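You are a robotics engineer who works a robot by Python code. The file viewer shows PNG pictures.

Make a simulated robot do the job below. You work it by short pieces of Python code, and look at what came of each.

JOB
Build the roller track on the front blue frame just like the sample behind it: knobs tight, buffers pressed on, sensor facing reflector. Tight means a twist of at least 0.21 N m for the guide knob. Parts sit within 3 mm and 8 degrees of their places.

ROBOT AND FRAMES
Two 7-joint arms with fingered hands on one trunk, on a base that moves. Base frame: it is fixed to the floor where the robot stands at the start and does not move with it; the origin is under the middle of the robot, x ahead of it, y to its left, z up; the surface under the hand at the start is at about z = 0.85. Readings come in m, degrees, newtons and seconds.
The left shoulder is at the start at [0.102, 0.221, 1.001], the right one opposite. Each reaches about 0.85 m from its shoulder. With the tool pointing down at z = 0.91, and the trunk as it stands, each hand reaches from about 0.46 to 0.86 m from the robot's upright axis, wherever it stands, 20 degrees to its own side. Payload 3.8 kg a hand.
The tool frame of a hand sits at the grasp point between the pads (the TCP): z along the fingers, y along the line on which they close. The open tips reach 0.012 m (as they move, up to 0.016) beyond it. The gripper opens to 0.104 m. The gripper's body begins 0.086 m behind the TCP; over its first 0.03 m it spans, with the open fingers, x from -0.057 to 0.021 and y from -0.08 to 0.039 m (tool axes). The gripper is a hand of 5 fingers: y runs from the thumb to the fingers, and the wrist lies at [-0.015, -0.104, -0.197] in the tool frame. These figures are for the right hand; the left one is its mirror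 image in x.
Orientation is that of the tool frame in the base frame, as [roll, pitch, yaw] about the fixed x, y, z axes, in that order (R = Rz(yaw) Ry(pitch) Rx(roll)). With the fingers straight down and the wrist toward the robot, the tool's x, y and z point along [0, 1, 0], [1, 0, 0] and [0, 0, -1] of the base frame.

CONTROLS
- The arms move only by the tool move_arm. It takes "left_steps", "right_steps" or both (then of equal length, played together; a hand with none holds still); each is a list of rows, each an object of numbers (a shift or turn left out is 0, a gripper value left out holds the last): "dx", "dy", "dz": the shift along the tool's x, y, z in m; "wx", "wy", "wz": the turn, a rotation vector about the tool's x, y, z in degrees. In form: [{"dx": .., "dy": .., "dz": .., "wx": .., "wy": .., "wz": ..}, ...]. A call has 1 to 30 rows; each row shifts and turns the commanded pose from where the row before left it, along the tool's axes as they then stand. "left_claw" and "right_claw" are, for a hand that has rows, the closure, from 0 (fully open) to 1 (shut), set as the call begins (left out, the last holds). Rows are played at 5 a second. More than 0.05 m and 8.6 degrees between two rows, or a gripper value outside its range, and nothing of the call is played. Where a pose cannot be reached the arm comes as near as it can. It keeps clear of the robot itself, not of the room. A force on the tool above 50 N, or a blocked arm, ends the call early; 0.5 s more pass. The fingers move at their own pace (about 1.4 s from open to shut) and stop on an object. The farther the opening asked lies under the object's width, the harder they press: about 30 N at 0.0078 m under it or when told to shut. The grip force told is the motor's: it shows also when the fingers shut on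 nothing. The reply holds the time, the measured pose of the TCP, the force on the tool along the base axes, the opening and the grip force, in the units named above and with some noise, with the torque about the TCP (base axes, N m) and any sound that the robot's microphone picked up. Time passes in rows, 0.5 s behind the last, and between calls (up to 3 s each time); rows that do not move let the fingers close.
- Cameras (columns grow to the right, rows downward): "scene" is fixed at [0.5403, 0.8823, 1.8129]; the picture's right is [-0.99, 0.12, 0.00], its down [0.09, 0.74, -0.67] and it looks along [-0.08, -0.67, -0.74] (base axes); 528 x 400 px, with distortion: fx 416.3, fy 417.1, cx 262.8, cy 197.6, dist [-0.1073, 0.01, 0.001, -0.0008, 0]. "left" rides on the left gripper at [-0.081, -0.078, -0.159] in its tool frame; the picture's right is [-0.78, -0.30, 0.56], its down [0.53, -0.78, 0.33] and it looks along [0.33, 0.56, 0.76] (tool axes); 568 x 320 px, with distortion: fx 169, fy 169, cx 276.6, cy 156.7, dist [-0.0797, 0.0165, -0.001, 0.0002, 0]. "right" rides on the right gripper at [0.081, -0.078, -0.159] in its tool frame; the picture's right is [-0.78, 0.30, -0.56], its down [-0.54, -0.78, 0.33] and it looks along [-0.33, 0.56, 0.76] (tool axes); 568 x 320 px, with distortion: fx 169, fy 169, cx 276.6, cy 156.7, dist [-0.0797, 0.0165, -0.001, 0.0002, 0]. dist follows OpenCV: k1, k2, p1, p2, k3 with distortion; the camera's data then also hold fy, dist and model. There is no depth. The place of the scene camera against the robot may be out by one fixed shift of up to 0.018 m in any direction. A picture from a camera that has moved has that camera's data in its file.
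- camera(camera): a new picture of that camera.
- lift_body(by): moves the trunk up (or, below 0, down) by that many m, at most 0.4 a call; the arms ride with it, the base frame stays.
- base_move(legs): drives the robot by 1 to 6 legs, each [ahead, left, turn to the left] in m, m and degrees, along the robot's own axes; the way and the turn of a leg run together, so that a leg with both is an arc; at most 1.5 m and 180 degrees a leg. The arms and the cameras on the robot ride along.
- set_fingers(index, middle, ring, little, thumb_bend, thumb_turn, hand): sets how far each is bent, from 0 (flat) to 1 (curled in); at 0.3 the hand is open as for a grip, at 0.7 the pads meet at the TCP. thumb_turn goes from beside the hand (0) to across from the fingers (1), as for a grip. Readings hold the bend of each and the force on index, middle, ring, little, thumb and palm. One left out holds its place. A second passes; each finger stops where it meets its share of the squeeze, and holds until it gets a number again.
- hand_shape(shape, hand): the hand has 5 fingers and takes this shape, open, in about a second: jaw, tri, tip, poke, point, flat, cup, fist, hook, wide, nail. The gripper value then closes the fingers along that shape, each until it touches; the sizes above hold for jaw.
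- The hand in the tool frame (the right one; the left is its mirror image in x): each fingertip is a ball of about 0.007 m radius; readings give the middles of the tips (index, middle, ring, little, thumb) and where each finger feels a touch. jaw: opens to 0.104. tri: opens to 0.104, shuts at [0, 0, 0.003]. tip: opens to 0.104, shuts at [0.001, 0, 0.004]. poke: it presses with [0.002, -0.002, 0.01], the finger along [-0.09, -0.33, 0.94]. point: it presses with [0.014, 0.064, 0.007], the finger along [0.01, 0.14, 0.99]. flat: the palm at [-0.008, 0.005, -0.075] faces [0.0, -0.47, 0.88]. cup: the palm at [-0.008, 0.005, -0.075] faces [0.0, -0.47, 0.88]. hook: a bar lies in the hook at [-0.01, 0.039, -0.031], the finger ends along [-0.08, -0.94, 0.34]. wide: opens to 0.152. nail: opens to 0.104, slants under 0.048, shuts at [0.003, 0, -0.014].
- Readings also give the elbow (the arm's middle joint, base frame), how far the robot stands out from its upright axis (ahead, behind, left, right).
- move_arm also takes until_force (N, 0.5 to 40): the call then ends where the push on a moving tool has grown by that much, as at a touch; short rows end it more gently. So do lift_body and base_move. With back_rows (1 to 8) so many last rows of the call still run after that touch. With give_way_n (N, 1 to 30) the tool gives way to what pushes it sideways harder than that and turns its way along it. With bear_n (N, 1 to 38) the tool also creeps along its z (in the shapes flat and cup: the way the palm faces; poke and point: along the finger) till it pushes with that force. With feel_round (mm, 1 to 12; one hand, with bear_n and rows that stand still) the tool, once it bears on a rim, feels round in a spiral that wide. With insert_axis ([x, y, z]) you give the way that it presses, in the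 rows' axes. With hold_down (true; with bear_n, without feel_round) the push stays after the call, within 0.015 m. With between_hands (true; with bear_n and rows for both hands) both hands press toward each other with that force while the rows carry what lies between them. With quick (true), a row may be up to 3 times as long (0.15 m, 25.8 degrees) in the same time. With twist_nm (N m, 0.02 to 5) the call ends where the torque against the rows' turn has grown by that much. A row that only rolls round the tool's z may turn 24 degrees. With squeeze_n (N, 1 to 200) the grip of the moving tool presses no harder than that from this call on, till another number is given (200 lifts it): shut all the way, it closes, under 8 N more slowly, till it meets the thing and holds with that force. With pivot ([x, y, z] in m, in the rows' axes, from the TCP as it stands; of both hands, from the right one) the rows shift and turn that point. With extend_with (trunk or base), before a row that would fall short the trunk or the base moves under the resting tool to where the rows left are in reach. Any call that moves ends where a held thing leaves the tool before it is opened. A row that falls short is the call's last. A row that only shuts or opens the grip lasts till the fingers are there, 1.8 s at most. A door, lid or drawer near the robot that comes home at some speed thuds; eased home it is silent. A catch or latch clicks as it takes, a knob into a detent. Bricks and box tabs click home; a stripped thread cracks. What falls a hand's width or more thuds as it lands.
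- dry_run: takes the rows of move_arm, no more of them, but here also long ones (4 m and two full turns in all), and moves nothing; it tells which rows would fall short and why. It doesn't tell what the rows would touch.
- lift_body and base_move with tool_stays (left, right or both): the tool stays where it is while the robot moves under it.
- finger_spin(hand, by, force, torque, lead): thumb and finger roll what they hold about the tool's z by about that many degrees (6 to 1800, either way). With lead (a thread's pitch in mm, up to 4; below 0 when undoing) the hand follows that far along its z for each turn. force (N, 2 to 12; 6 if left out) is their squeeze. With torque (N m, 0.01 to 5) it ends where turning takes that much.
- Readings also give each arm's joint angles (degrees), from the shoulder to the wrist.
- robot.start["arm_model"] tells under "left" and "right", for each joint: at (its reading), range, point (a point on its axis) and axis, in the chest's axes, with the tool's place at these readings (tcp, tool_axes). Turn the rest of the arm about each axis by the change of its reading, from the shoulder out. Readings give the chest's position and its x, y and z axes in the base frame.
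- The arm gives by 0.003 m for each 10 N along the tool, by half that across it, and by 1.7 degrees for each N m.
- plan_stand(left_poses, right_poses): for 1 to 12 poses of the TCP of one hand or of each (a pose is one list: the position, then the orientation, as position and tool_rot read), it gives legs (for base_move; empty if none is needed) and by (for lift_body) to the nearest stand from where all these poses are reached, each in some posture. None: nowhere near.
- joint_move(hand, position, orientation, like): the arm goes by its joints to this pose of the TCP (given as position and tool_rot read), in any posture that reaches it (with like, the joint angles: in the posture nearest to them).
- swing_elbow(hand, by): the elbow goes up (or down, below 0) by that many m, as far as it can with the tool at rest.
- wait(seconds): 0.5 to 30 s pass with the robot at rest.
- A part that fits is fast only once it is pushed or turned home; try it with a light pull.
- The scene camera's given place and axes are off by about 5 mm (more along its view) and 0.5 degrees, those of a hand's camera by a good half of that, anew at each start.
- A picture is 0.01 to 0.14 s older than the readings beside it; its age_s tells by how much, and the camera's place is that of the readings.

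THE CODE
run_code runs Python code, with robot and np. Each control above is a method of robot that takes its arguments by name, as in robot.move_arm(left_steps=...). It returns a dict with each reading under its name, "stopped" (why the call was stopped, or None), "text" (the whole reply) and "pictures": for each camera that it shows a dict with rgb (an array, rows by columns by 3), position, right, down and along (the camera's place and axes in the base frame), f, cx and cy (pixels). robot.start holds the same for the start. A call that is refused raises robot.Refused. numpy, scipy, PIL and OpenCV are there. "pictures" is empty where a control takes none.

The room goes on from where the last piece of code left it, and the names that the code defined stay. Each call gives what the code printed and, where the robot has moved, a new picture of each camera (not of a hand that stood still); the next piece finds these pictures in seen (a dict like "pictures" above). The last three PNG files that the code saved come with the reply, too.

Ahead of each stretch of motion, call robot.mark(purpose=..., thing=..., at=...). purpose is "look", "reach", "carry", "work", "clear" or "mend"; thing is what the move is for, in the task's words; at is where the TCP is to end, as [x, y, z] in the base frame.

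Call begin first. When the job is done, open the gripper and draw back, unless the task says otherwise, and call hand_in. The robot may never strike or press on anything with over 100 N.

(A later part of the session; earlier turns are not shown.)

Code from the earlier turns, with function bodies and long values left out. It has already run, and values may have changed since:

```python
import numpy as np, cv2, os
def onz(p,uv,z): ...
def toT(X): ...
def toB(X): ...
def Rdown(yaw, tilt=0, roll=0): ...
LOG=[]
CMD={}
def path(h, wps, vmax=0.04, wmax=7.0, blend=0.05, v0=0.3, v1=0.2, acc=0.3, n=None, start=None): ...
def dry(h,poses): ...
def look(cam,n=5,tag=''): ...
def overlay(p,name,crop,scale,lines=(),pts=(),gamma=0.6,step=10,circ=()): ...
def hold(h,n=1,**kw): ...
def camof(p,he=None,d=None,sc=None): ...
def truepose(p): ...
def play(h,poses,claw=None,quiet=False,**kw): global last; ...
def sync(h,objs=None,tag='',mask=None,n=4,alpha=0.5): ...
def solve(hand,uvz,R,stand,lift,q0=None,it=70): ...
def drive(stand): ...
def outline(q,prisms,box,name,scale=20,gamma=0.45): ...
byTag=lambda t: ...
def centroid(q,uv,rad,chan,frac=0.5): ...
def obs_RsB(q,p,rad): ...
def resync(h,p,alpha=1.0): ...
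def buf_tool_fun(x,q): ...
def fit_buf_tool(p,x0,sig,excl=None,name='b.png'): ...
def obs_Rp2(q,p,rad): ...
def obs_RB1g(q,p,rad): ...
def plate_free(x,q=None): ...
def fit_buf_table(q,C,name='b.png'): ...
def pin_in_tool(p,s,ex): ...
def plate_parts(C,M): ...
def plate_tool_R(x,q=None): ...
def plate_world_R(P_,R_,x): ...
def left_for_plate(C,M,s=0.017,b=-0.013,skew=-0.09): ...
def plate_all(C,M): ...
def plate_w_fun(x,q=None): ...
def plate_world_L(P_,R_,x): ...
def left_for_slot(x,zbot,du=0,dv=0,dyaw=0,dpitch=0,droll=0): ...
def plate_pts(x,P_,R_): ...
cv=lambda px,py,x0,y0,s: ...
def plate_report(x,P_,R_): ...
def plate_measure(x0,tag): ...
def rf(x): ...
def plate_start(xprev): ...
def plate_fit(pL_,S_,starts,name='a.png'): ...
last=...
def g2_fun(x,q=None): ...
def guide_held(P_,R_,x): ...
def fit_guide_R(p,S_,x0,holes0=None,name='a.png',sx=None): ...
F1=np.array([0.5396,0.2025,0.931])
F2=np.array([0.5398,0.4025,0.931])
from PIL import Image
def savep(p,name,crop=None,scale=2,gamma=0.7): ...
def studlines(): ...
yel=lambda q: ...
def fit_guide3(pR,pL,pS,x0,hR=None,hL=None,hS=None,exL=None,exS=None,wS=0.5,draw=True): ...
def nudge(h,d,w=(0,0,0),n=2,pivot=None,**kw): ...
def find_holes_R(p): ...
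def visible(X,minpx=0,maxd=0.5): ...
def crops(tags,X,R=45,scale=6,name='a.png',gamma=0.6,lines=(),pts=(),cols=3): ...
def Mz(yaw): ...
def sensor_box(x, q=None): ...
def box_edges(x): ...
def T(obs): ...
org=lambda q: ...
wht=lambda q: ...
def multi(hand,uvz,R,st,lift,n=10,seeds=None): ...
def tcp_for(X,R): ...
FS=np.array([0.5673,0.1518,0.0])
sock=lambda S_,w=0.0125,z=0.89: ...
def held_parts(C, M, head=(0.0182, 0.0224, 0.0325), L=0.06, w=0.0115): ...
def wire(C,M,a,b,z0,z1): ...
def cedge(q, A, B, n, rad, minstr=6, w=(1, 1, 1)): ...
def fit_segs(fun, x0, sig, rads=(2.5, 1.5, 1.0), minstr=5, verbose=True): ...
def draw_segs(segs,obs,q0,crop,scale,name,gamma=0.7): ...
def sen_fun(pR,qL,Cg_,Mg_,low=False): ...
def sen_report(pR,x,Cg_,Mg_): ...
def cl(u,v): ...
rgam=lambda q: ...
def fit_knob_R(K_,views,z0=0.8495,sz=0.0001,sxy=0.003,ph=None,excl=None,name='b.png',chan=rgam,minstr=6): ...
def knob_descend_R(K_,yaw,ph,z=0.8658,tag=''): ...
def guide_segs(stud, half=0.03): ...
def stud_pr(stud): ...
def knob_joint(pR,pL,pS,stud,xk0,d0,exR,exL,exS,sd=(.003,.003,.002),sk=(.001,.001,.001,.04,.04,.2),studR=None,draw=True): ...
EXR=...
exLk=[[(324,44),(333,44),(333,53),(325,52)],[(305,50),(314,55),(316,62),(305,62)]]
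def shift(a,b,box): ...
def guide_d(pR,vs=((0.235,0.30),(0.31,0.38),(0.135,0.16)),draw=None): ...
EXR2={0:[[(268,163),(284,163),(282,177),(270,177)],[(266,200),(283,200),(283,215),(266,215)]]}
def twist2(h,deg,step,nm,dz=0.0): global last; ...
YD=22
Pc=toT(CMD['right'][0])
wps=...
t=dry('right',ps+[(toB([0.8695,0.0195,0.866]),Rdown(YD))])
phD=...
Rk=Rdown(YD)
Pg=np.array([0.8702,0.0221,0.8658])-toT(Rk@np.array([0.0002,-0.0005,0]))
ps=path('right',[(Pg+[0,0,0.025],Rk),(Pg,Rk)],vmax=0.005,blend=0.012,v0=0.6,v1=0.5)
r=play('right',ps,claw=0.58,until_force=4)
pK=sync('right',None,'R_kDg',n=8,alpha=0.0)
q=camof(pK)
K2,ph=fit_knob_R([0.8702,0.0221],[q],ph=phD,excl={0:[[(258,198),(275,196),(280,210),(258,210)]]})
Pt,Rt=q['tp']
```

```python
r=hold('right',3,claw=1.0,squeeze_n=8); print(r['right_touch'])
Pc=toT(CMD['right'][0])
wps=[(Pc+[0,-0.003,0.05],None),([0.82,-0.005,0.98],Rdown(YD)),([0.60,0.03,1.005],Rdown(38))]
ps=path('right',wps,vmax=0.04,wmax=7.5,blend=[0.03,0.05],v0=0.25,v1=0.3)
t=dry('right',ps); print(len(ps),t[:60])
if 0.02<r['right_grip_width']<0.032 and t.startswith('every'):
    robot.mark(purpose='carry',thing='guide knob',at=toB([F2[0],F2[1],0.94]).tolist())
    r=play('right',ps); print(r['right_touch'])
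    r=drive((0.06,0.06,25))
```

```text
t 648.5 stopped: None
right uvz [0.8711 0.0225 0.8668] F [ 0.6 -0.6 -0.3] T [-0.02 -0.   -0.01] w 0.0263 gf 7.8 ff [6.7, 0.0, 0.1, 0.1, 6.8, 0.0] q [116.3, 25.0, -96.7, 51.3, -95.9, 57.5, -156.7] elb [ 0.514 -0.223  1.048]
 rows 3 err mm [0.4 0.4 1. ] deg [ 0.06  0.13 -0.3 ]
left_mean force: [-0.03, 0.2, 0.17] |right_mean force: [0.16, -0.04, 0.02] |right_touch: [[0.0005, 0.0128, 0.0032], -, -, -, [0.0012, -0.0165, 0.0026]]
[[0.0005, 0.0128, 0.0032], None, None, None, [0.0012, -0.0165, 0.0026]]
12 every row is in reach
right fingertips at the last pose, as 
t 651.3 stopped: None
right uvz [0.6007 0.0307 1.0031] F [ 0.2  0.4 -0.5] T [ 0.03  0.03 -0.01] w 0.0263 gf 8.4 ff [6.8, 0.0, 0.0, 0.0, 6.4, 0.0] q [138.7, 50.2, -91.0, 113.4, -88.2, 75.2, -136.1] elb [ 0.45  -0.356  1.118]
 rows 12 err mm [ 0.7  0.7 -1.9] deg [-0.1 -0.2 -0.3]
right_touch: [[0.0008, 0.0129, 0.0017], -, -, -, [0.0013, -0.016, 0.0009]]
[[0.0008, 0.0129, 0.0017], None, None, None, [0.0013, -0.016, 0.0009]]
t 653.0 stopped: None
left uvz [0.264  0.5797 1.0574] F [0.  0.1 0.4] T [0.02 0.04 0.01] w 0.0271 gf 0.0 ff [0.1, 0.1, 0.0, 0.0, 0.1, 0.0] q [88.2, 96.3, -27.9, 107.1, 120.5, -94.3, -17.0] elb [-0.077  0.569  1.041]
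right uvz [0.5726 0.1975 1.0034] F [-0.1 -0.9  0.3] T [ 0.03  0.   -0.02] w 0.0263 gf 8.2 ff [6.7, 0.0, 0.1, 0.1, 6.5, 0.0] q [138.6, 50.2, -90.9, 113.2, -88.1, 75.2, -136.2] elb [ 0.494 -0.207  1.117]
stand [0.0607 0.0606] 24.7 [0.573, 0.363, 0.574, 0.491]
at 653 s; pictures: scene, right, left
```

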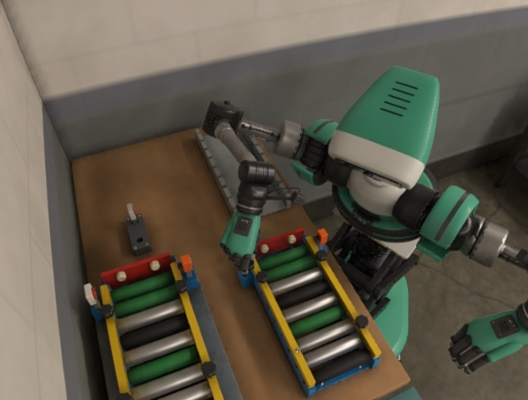

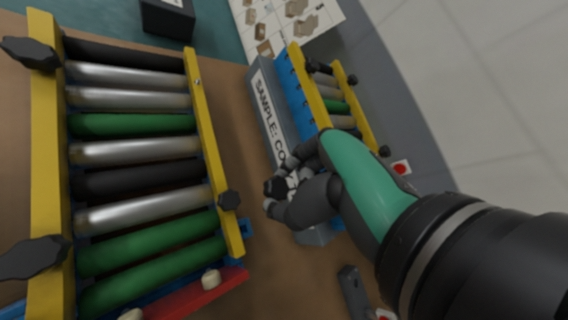

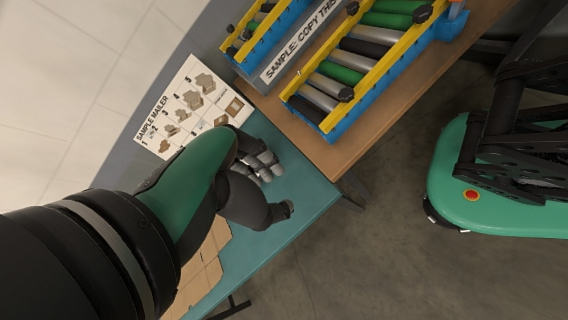

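```python
st=(0.0607,0.0606,24.7)
YS=60; Rs=Rdown(YS); Ph=np.array([0.5385,0.4028,0.961])
ps=path('right',[(Ph+[0,-0.005,0.035],Rdown(YS-1)),(Ph,Rs)],vmax=0.04,wmax=7.5,blend=0.03,v0=0.4,v1=0.2)
t=dry('right',ps); print(len(ps),t[:60])
if t.startswith('every'):
    r=play('right',ps+[ps[-1]]); print(r['right_touch'])
    pK=sync('right',None,'R_kDh',n=8,alpha=0.0); pL=look('left',8,'L_kDh'); Sx=look('scene',6,'S_kDh')
    q=camof(pK); q['tp']=truepose(pK); qL=camof(pL)
    sl_=[[F2-[0,0,0.0094],F2]]
    overlay(q,'a.png',(235,150,305,225),12,gamma=0.6,lines=sl_)
    crops([pL,Sx],F2+[0,0,0.01],R=20,scale=16,cols=2,lines=sl_,name='b.png')
```

```text
9 every row is in reach
right fingertips at the last pose, as 
t 655.1 stopped: None
right uvz [0.5379 0.4021 0.9608] F [ 0.  -0.7  0.5] T [ 0.    0.   -0.01] w 0.0256 gf 7.9 ff [6.8, 0.0, 0.0, 0.0, 6.0, 0.0] q [129.2, 14.2, -91.9, 84.3, -92.3, 65.6, -140.3] elb [ 0.504 -0.023  1.116]
 rows 10 err mm [-0.6 -0.7 -0.2] deg [-0.09  0.05 -0.2 ]
right_touch: [[-0.0005, 0.0134, 0.0016], -, -, -, [0.001, -0.0165, 0.0009]]
[[-0.0005, 0.0134, 0.0016], None, None, None, [0.001, -0.0165, 0.0009]]
 true-cmd mm [ 0.5 -0.6 -0.1] deg [-0.04  0.09 -0.22]
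at 655 s; pictures: scene, right, a.png, b.png
```

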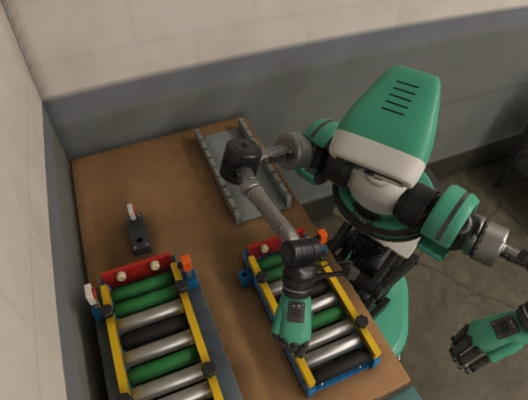

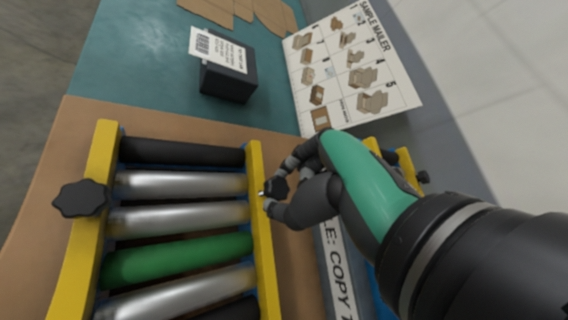

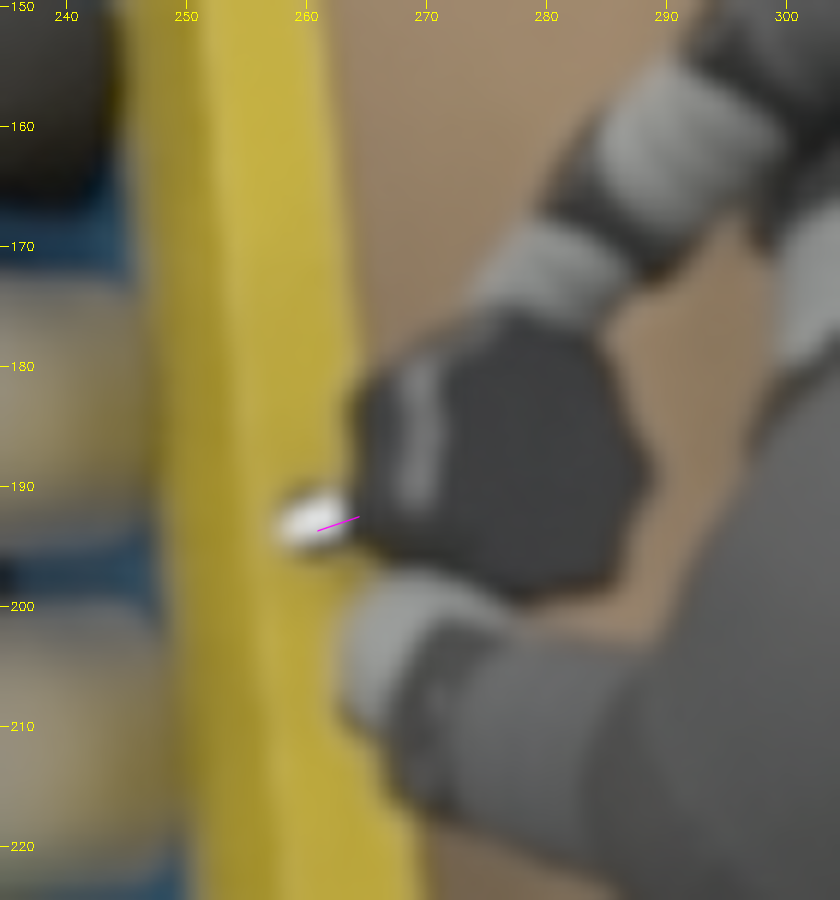

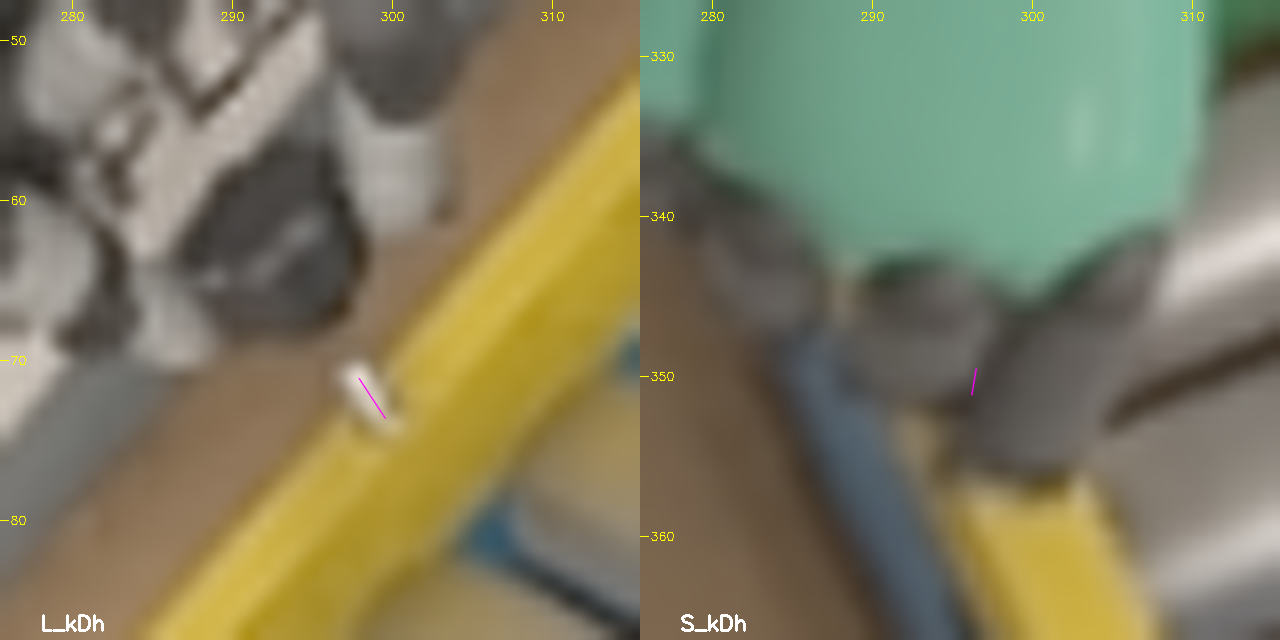

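```python
def r_only(p,stud,c0,yaw,ph):
    q=camof(p); P_,R_=truepose(p); c=centroid(q,c0,5,lambda q:q['f32'][...,2],0.5)
    S_=toT(onz(q,c[None],0.9257)); zb=toT(P_)[2]-0.0155
    Kf,ph=fit_knob_R(toT(P_)[:2],[q],z0=zb,excl={0:EXR},name=None,ph=ph)
    print(p['tag'],'centroid',c.round(2),'knob - stud (R)',((Kf-[S_[0],S_[1],0.931])*1000).round(2),'knob-TCP',((Kf-toT(P_))*1000).round(2)); return Kf,ph
r_only(byTag('R_kCh'),F1,(259.8,193.1),55,1.68)
Kf,phh=r_only(pK,F2,(260.3,192.8),60,None)
exD=[[(296,54),(304,54),(304,63),(297,62)],[(282,62),(288,65),(290,71),(282,71)]]
print(fit_knob_R(F2[:2],[qL],z0=Kf[2],excl={0:exD},name='a.png',ph=phh)[0]-F2)
print(fit_knob_R(F1[:2]+[0.003,-0.001],[camof(byTag('L_kCh'))],z0=0.9453,excl={0:exLk},name=None,ph=1.68)[0]-F1)
outline(qL,stud_pr(F2),(289,63,309,83),'b.png',30,0.9);
```

```text
n 31 rms px 0.21 x [0.0007 0.0004 0.9453 1.6739] sd [0.0002 0.0002 0.0001 0.0345] grow -0.26
R_kCh centroid [259.87 193.12] knob - stud (R) [ 3.61 -0.54 14.26] knob-TCP [  0.7    0.38 -15.5 ]
 n 31 rms px 0.28 x [ 0.0008  0.0006  0.9454 -0.1477] sd [0.0002 0.0002 0.0001 0.0375] grow -0.22
R_kDh centroid [260.64 192.87] knob - stud (R) [ 2.49 -0.24 14.42] knob-TCP [  0.75   0.64 -15.5 ]
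 n 44 rms px 0.27 x [ 0.0026 -0.0015  0.9454 -0.1972] sd [0.0005 0.0003 0.0001 0.0717] grow 0.09
[ 0.0026 -0.0015  0.0144]
 n 45 rms px 0.31 x [-0.     -0.0007  0.9453  1.6781] sd [0.0004 0.0004 0.0001 0.0669] grow 0.04
[ 0.003  -0.0017  0.0143]
at 655 s; pictures: a.png, b.png
```

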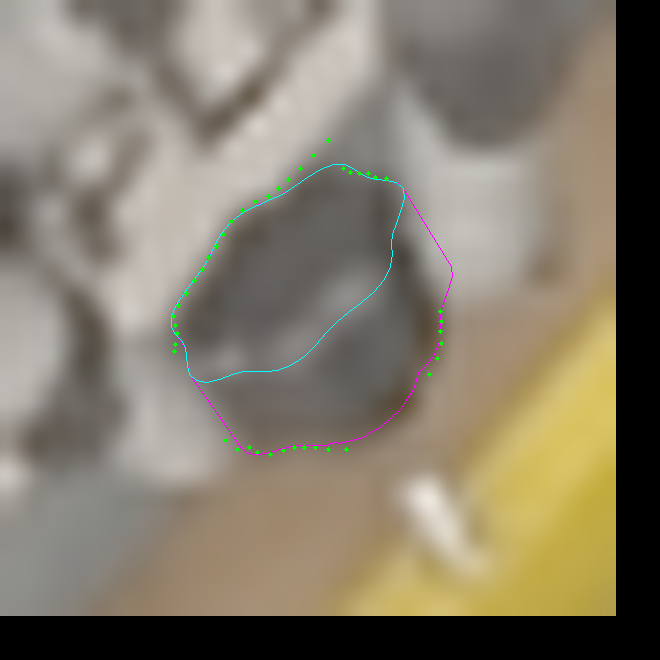

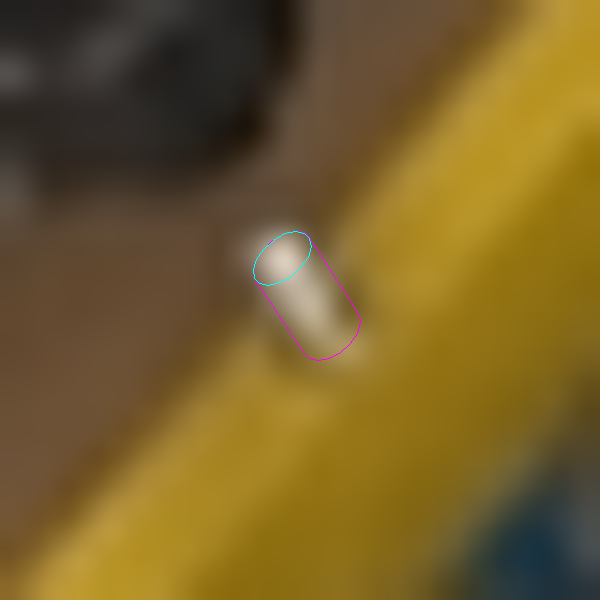

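```python
cst=np.array([260.64,192.87])
xj,Cb=knob_joint(pK,pL,None,F2,[0,-0.001,0.0163,0,0,phh-np.radians(60)],[0.002,0,0],EXR,exD,None,sd=(.003,.003,.001),sk=(.001,.001,.001,.06,.06,.2),studR=[(F2-[0,0,0.0053],cst)])
i1=overlay(camof(byTag('R_kCh')),None,(252,165,297,215),14,gamma=0.45); i2=overlay(q,None,(252,165,297,215),14,gamma=0.45)
Image.fromarray(np.hstack([i1,i2])).save('a.png')
print(last['right_fingertips'],[r_['right_fingertips'][::4] for r_ in LOG if r_['clock']==564.0])
```

```text
d [ 0.0023 -0.0007  0.0005] xk [ 0.0001  0.0003  0.0151  0.0137  0.0188 -1.196 ] sd [0.0005 0.0002 0.0009 0.0006 0.0006 0.0009 0.0381 0.0366 0.045 ] grow [-0.2   0.07  0.  ] [('R', 32), ('L', 43)]
knob bottom - stud top mm [ 1.49 -0.68 15.33] axis [0.025 0.003 1.   ]
[[0.0009, 0.0168, 0.0044], [-0.0081, -0.0024, -0.0591], [-0.0251, -0.0039, -0.0643], [-0.0371, -0.0058, -0.0702], [-0.0007, -0.0214, 0.0027]] [[[0.0006, 0.017, 0.0046], [-0.0007, -0.0208, 0.0027]]]
at 655 s; pictures: c.png, a.png
```

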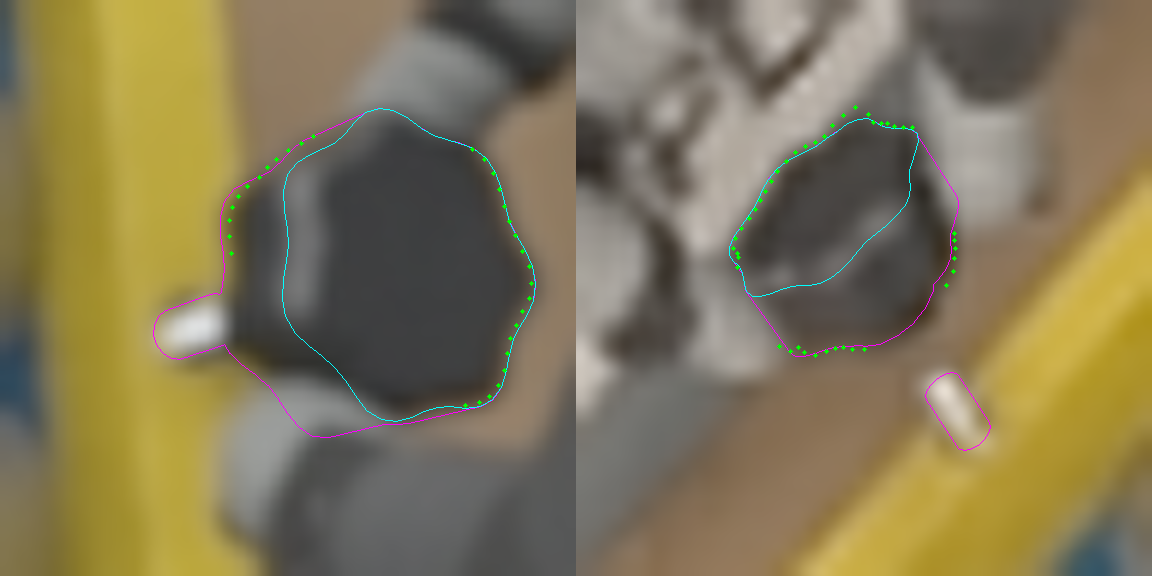

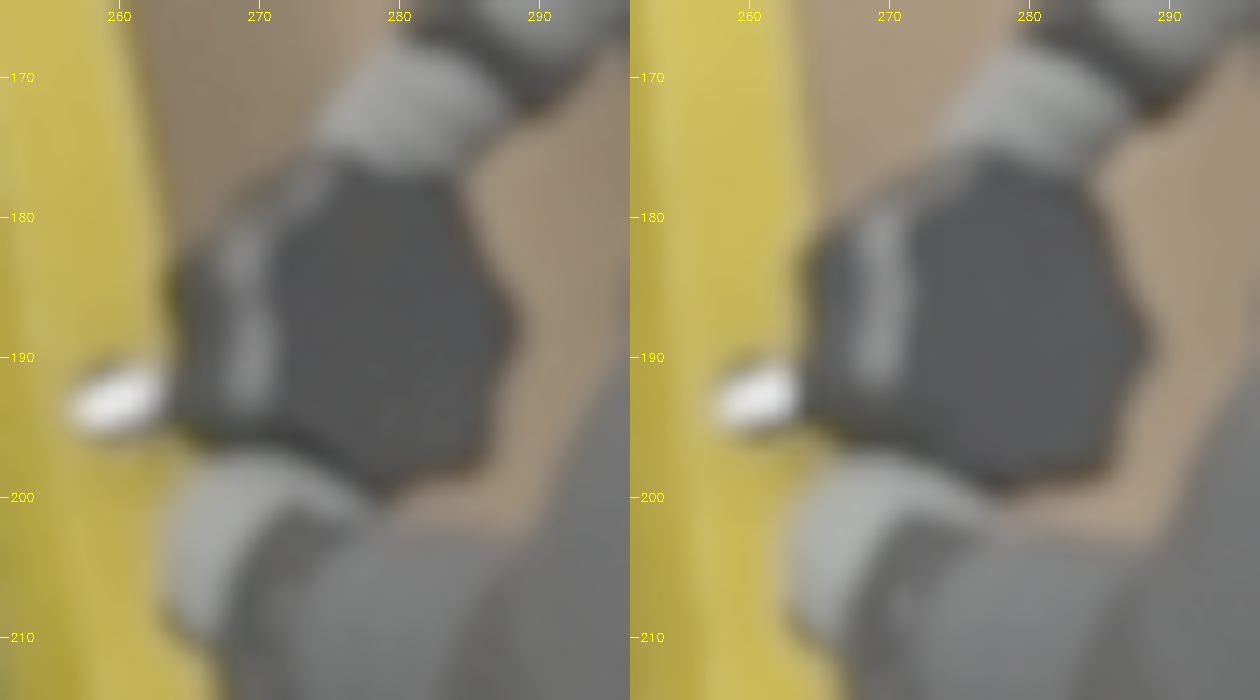

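```python
P0,R0=CMD['right']; P1=P0+toB([-0.0002,0.0,0])
ps=[(P1-[0,0,dz],R0) for dz in np.cumsum([0.002,0.004,0.004,0.002,0.0015,0.0015,0.0015,0.0015,0.0012,0.001,0.001,0.001,0.001])]
r=play('right',ps,until_force=2); print(r['right_touch'])
pK=sync('right',None,'R_kDc',n=8,alpha=0.0); pL=look('left',8,'L_kDc')
```

```text
t 657.5 stopped: stopped in row 9 (right hand): the force on the tool changed by as much as was asked; the commanded pose now lies on the row's line, as far along as the tool got
right uvz [0.5371 0.4034 0.9465] F [ 0.6 -0.2  0.3] T [-0.   -0.01  0.  ] w 0.0232 gf 7.8 ff [6.6, 0.1, 0.0, 0.1, 6.1, 0.1] q [128.0, 14.3, -92.9, 85.3, -93.9, 64.3, -139.2] elb [ 0.506 -0.022  1.112]
 rows 13 err mm [-1.2  0.6  0. ] deg [-0.09  0.05 -0.2 ]
right_touch: [[0.0001, 0.0128, 0.0032], -, -, -, [0.0025, -0.0161, 0.0006]]
[[0.0001, 0.0128, 0.0032], None, None, None, [0.0025, -0.0161, 0.0006]]
 true-cmd mm [-0.7  0.6 -0.5] deg [-0.04  0.06 -0.15]
at 657 s; pictures: scene, right
```

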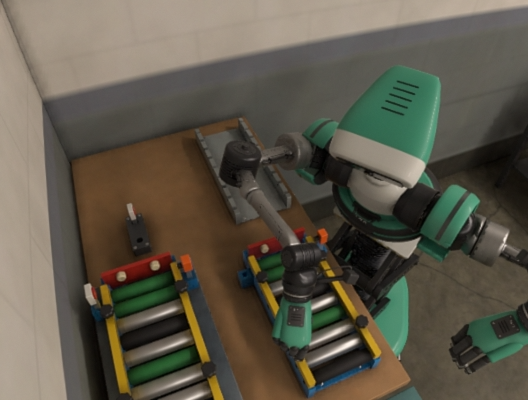

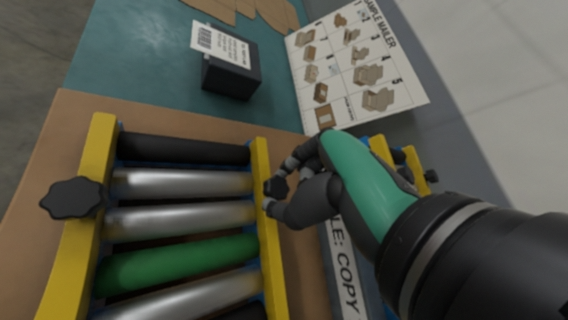

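```python
def guide_d2(pR,draw=None):
    q0=camof(pR)
    def fun(x):
        qR=dict(q0); qR['position']=q0['position']+toB([x[0],x[1],x[2]]); sg=[]
        for a,b in ((0.435,0.475),(0.30,0.355)):
            sg.append((qR,toB([0.5397+0.0074+x[3],a,0.9216]),toB([0.5397+0.0074+x[3],b,0.9216]),12))
            sg.append((qR,toB([0.5397-0.0074-x[3],a,0.9216]),toB([0.5397-0.0074-x[3],b,0.9216]),12))
        sg.append((qR,toB([0.535,0.4795+x[3],0.9216]),toB([0.545,0.4795+x[3],0.9216]),6))
        return sg
    x,obs=fit_segs(fun,[0.0013,-0.001,0,0.0008],[.003,.003,.0003,.0003],rads=(2,1.2,1.0),minstr=1.5,verbose=False)
    if draw: draw_segs(fun(x),obs,pR,(225,125,305,270),6,draw)
    return x
def rel2(p,name=None,draw=None):
    d=guide_d2(p,draw); qq=dict(camof(p)); qq['position']=qq['position']+toB(d[:3]); P_,R_=truepose(p)
    Kf,ph=fit_knob_R(toT(P_)[:2]+d[:2],[qq],z0=toT(P_)[2]-0.0155,excl={0:EXR},name=name)
    print(p['tag'],'d',(d*1000).round(2),'knob - stud mm',((Kf-F2)*1000).round(2),'knob-TCP',((Kf-toT(P_)-d[:3])*1000).round(2),'ph',np.degrees(ph).round(1))
rel2(byTag('R_kDh')); rel2(pK,'b.png','a.png')
qL=camof(pL); exD2=[[(299,58),(307,58),(307,67),(300,66)],[(284,66),(291,69),(293,75),(284,75)]]
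print(fit_knob_R(F2[:2],[qL],z0=0.931,excl={0:exD2},name='c.png')[0]-F2)
```

```text
n 31 rms px 0.26 x [ 0.0007  0.0006  0.9454 -0.1486] sd [0.0002 0.0002 0.0001 0.0374] grow -0.21
R_kDh d [ 0.29 -1.05 -0.01  0.96] knob - stud mm [ 0.2  -0.74 14.42] knob-TCP [  0.74   0.63 -15.49] ph -8.5
 n 31 rms px 0.24 x [ 0.0005  0.0008  0.9305 -0.1717] sd [0.0002 0.0002 0.0001 0.0371] grow -0.28
R_kDc d [ 0.7  -0.47 -0.01  0.93] knob - stud mm [-1.02  1.27 -0.52] knob-TCP [  0.45   0.79 -15.5 ] ph -9.8
 n 41 rms px 0.4 x [0.0006 0.0014 0.931  0.0814] sd [0.0005 0.0004 0.0001 0.0846] grow 0.15
[0.0006 0.0014 0.    ]
at 657 s; pictures: a.png, b.png, c.png
```

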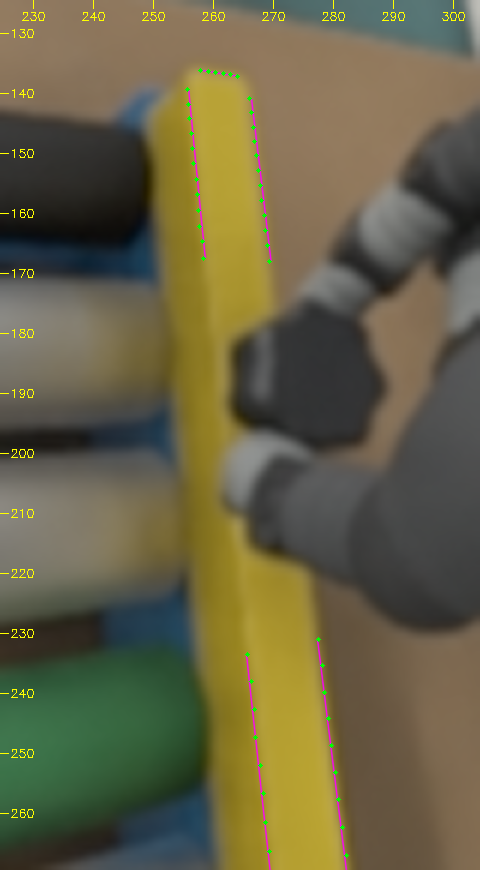

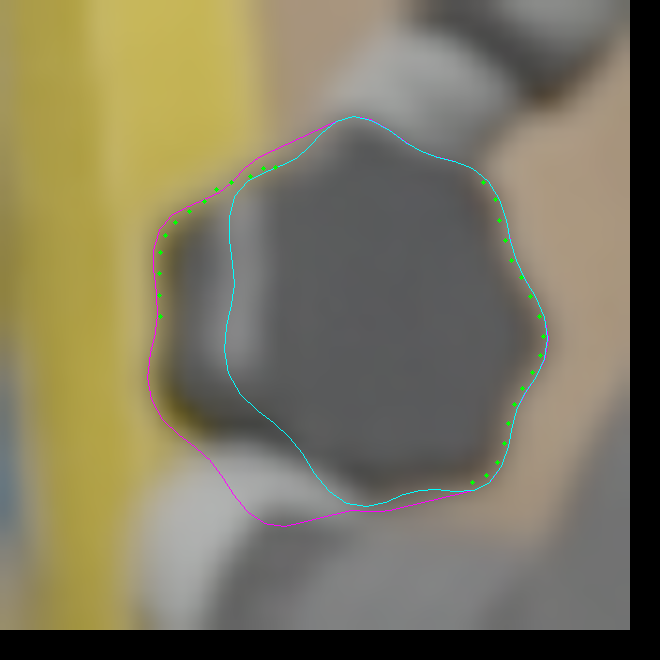

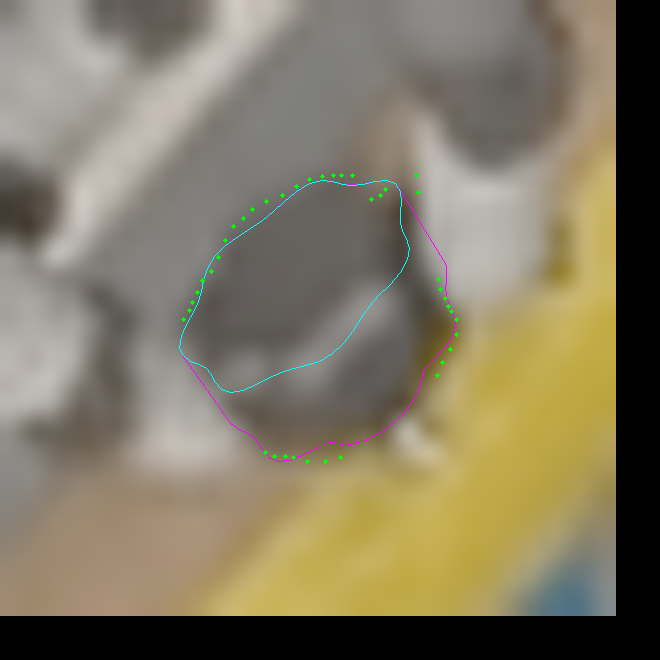

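```python
P0,R0=CMD['right']; dd=toB([0.0012,-0.0020,0])
ps=[(P0+dd*t,R0) for t in (0.25,0.5,0.7,0.85,1,1,1,1,1,1)]
r=play('right',ps,bear_n=1.8); print(r['right_touch'],r.get('right_mean force'))
pK=sync('right',None,'R_kDc2',n=8,alpha=0.0); rel2(pK,'b.png')
```

```text
t 659.8 stopped: None
right uvz [0.5373 0.4013 0.9457] F [-1.5  0.8  1.5] T [-0.01 -0.01  0.01] w 0.0224 gf 8.0 ff [6.7, 0.1, 0.0, 0.0, 6.1, 0.0] q [128.0, 14.7, -92.8, 85.7, -93.8, 64.4, -139.2] elb [ 0.506 -0.025  1.113]
 rows 10 err mm [-2.2  0.5  0. ] deg [-0.09  0.05 -0.2 ]
left_mean force: [0.03, -0.11, -0.01] |right_mean force: [-0.1, 0.35, 1.64] |right_touch: [[0.0, 0.0126, 0.0026], -, -, -, [0.0012, -0.0149, 0.0016]]
[[0.0, 0.0126, 0.0026], None, None, None, [0.0012, -0.0149, 0.0016]] [-0.1, 0.35, 1.64]
 true-cmd mm [-0.9  0.8 -0. ] deg [-0.01  0.08 -0.18]
 n 32 rms px 0.19 x [ 0.0011  0.0007  0.9302 -0.1352] sd [0.0002 0.0002 0.0001 0.0345] grow -0.29
R_kDc2 d [ 0.67 -0.64 -0.01  0.9 ] knob - stud mm [ 0.58 -0.9  -0.85] knob-TCP [  1.1    0.66 -15.5 ] ph -7.7
at 660 s; pictures: scene, b.png
```

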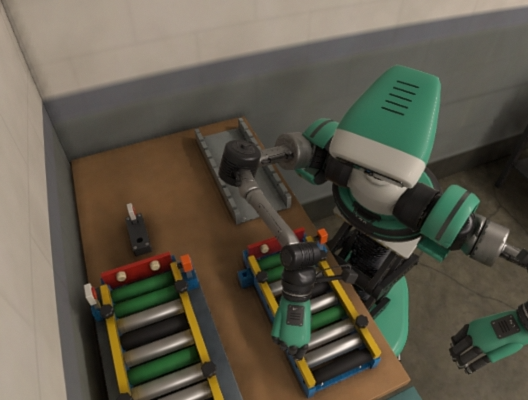

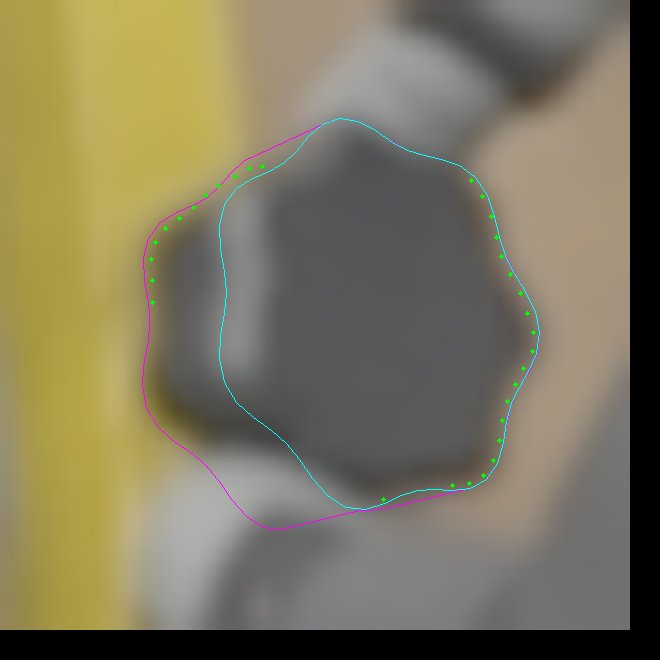

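```python
pL=look('left',10,'L_kDc2')
ims=[overlay(camof(byTag(t)),None,(254,167,296,212),14,gamma=0.45) for t in ('R_kDh','R_kDc','R_kDc2')]
Image.fromarray(np.hstack(ims)).save('a.png')
ims=[overlay(camof(byTag(t)),None,(281,52,311,82),20,gamma=0.55) for t in ('L_kDh','L_kDc','L_kDc2')]
Image.fromarray(np.hstack(ims)).save('b.png')
print(last['right_fingertips'][::4],last['right_bend'])
xj2,Cb=knob_joint(pK,pL,None,F2,xj[3:],[0.001,-0.0007,0],EXR,exD2,None,sd=(.001,.001,.0008),sk=(.001,.001,.001,.1,.15,.1))
```

```text
[[0.0002, 0.0174, 0.0043], [0.0011, -0.0209, 0.0028]] [0.61, 1.0, 1.0, 1.0, 0.6, 1.0]
d [ 0.0015 -0.0006  0.0004] xk [-0.0005  0.0007  0.0146  0.0091 -0.0323 -1.1944] sd [0.0009 0.0006 0.0007 0.0006 0.0006 0.0008 0.0456 0.0425 0.0412] grow [-0.37  0.07  0.  ] [('R', 32), ('L', 44)]
knob bottom - stud top mm [ 1.08 -1.24  0.42] axis [-0.022  0.024  0.999]
at 660 s; pictures: a.png, b.png, c.png
```

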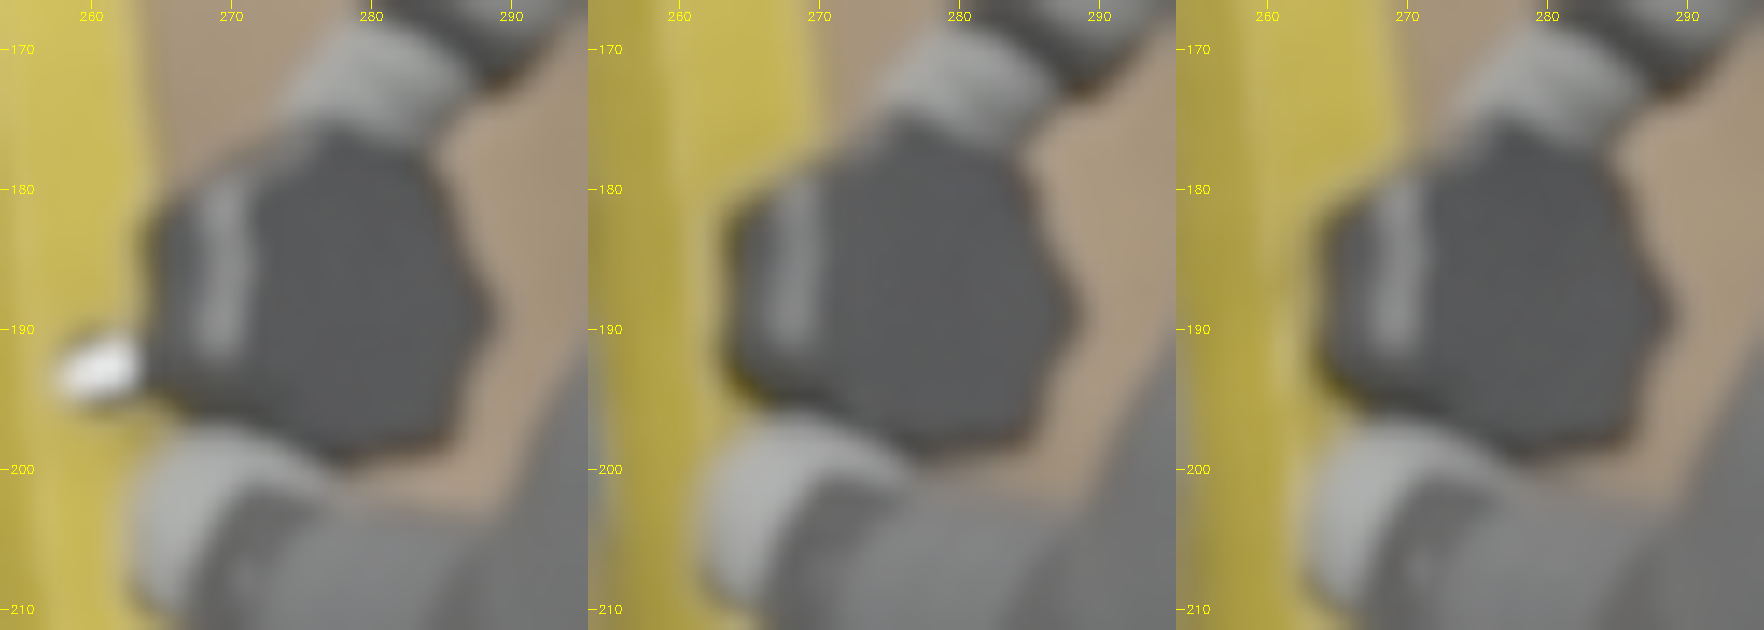

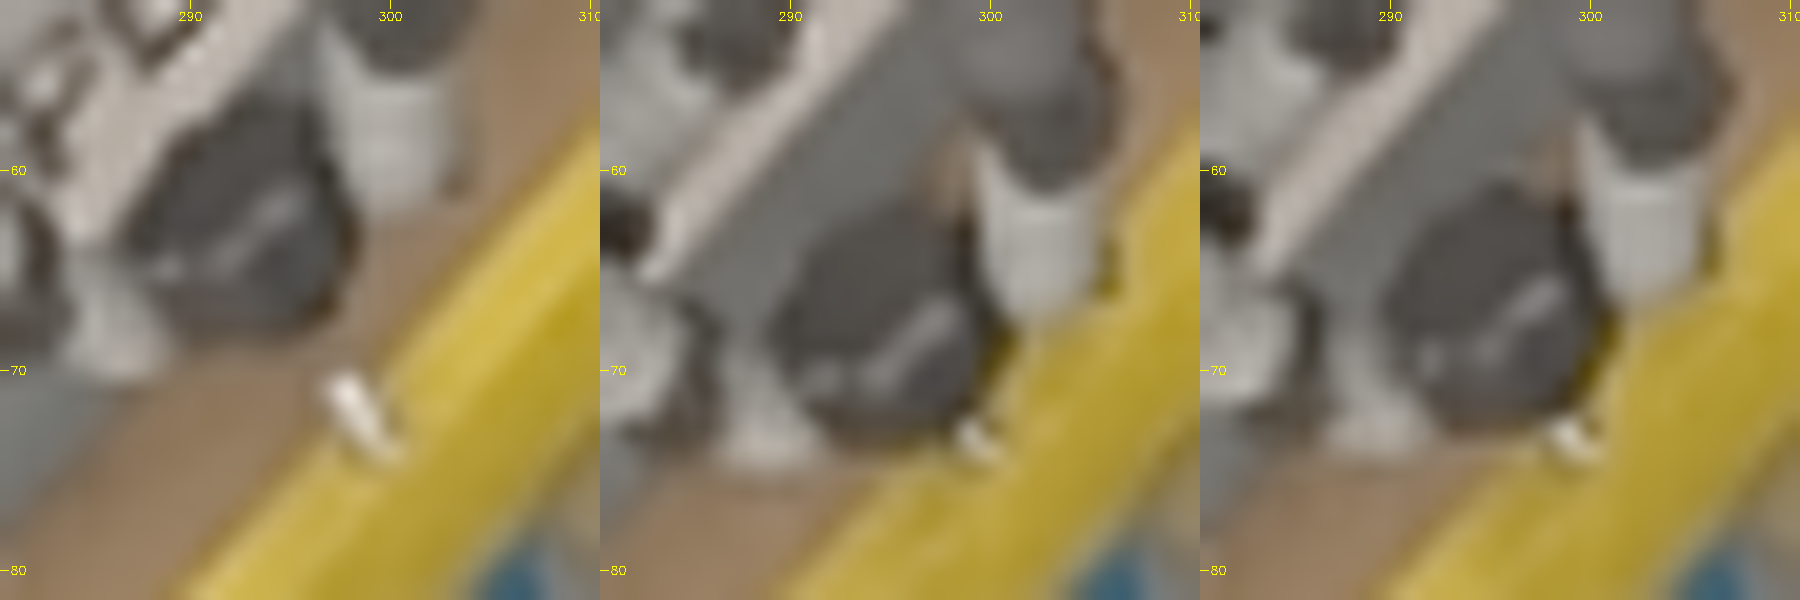

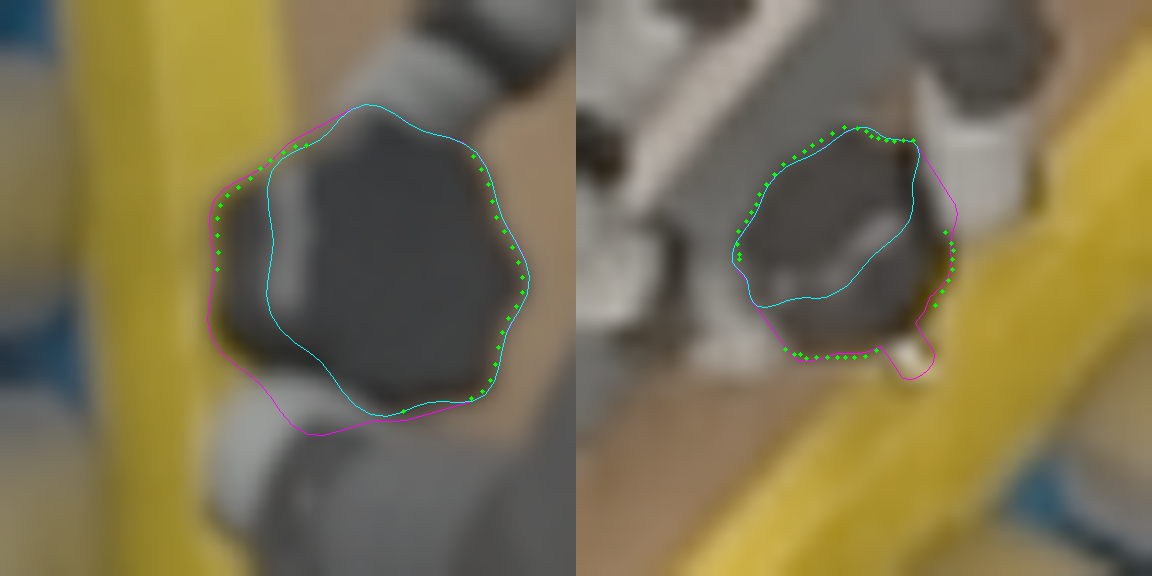

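```python
for t in ('R_kCh','R_kCc2','R_kCc3','R_kCs'):
    p=byTag(t); d=guide_d(p) if False else None
    import io,contextlib
    with contextlib.redirect_stdout(io.StringIO()):
        d=guide_d(p); qq=dict(camof(p)); qq['position']=qq['position']+toB(d[:3]); P_,R_=truepose(p)
        zb=toT(P_)[2]-0.0155 if t!='R_kCs' else 0.9217
        Kf,ph=fit_knob_R(F1[:2],[qq],z0=zb,excl={0:EXR} if t!='R_kCs' else EXR2,name=None)
    print(t,(d*1000).round(2),'knob - stud mm',((Kf-F1)*1000).round(2))
    if t=='R_kCh':
        c=centroid(qq,(259.8,193.1),5,lambda q:q['f32'][...,2],0.5); print('  stud highlight',((toT(onz(qq,c[None],0.9257))-F1)*1000).round(2))
p=byTag('R_kDh'); d=guide_d2(p); qq=dict(camof(p)); qq['position']=qq['position']+toB(d[:3])
c=centroid(qq,(260.6,192.9),5,lambda q:q['f32'][...,2],0.5); print('F2 stud highlight',((toT(onz(qq,c[None],0.9257))-F2)*1000).round(2))
def stud_zoom(p,d,stud):
    qq=dict(camof(p)); qq['position']=qq['position']+toB(d[:3]); return outline(qq,stud_pr(stud),(250,183,272,203),None,36,0.9)
with contextlib.redirect_stdout(io.StringIO()): d1=guide_d(byTag('R_kCh'))
Image.fromarray(np.hstack([stud_zoom(byTag('R_kCh'),d1,F1),stud_zoom(p,d,F2)])).save('a.png')
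```

```text
R_kCh [ 1.38  0.45 -0.01  0.86] knob - stud mm [ 1.77  0.32 14.26]
  stud highlight [-1.85  0.86 -5.3 ]
R_kCc2 [ 1.03 -0.16 -0.01  0.8 ] knob - stud mm [-0.25  1.47 -0.57]
R_kCc3 [ 0.83  0.23 -0.01  0.87] knob - stud mm [ 1.71  0.01 -6.6 ]
R_kCs [ 1.3  -0.   -0.01  0.84] knob - stud mm [ 0.91 -0.3  -9.3 ]
F2 stud highlight [-2.29 -0.5  -5.3 ]
at 660 s; pictures: a.png
```

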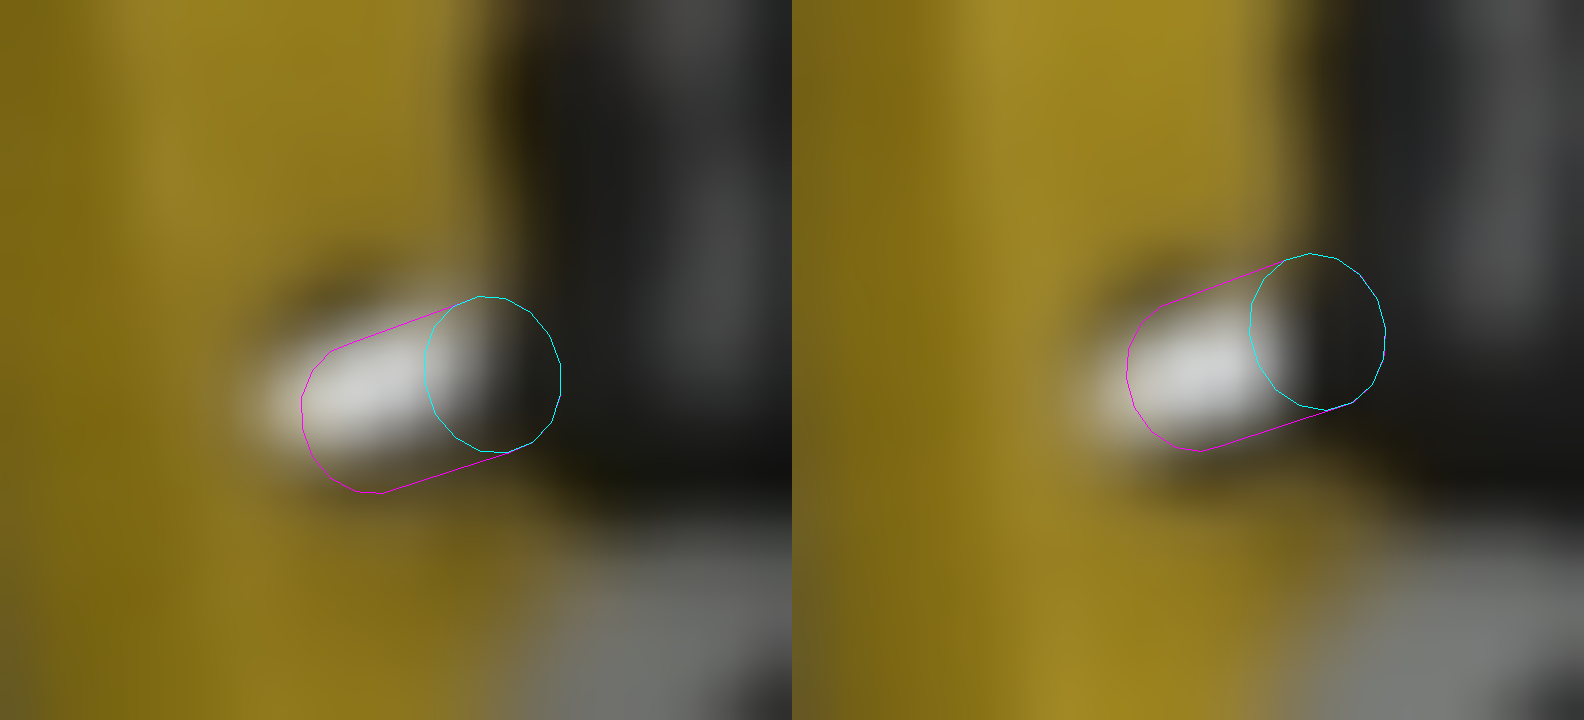

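```python
P0,R0=CMD['right']; dd=toB([0.0009,-0.0006,0])
ps=[(P0+dd*t,R0) for t in (0.35,0.7,1,1,1,1,1,1)]
r=play('right',ps,bear_n=1.8); print(r['right_touch'],r.get('right_mean force'))
pK=sync('right',None,'R_kDc3',n=8,alpha=0.0); rel2(pK,'b.png')
```

```text
t 661.8 stopped: None
right uvz [0.5407 0.4021 0.9431] F [-0.1  0.3  0.1] T [ 0.03  0.01 -0.02] w 0.0221 gf 7.5 ff [7.0, 0.1, 0.1, 0.0, 6.3, 0.1] q [127.9, 14.8, -92.9, 85.7, -93.9, 64.3, -139.3] elb [ 0.506 -0.026  1.111]
 rows 8 err mm [0.3 1.9 0. ] deg [-0.09  0.05 -0.2 ]
left_mean force: [0.12, 0.13, 0.08] |right_mean force: [0.0, 0.91, 1.48] |right_touch: [[0.0002, 0.0136, 0.0039], -, -, -, [0.0023, -0.0154, 0.0009]]
[[0.0002, 0.0136, 0.0039], None, None, None, [0.0023, -0.0154, 0.0009]] [0.0, 0.91, 1.48]
 true-cmd mm [0.1 1.  0.1] deg [-0.1   0.08 -0.21]
 n 33 rms px 0.2 x [ 0.0011  0.0008  0.9277 -0.1543] sd [0.0002 0.0002 0.0001 0.0348] grow -0.32
R_kDc3 d [ 0.62  0.17 -0.    0.86] knob - stud mm [ 2.39 -0.34 -3.33] knob-TCP [  1.09   0.79 -15.5 ] ph -8.8
at 662 s; pictures: scene, b.png
```

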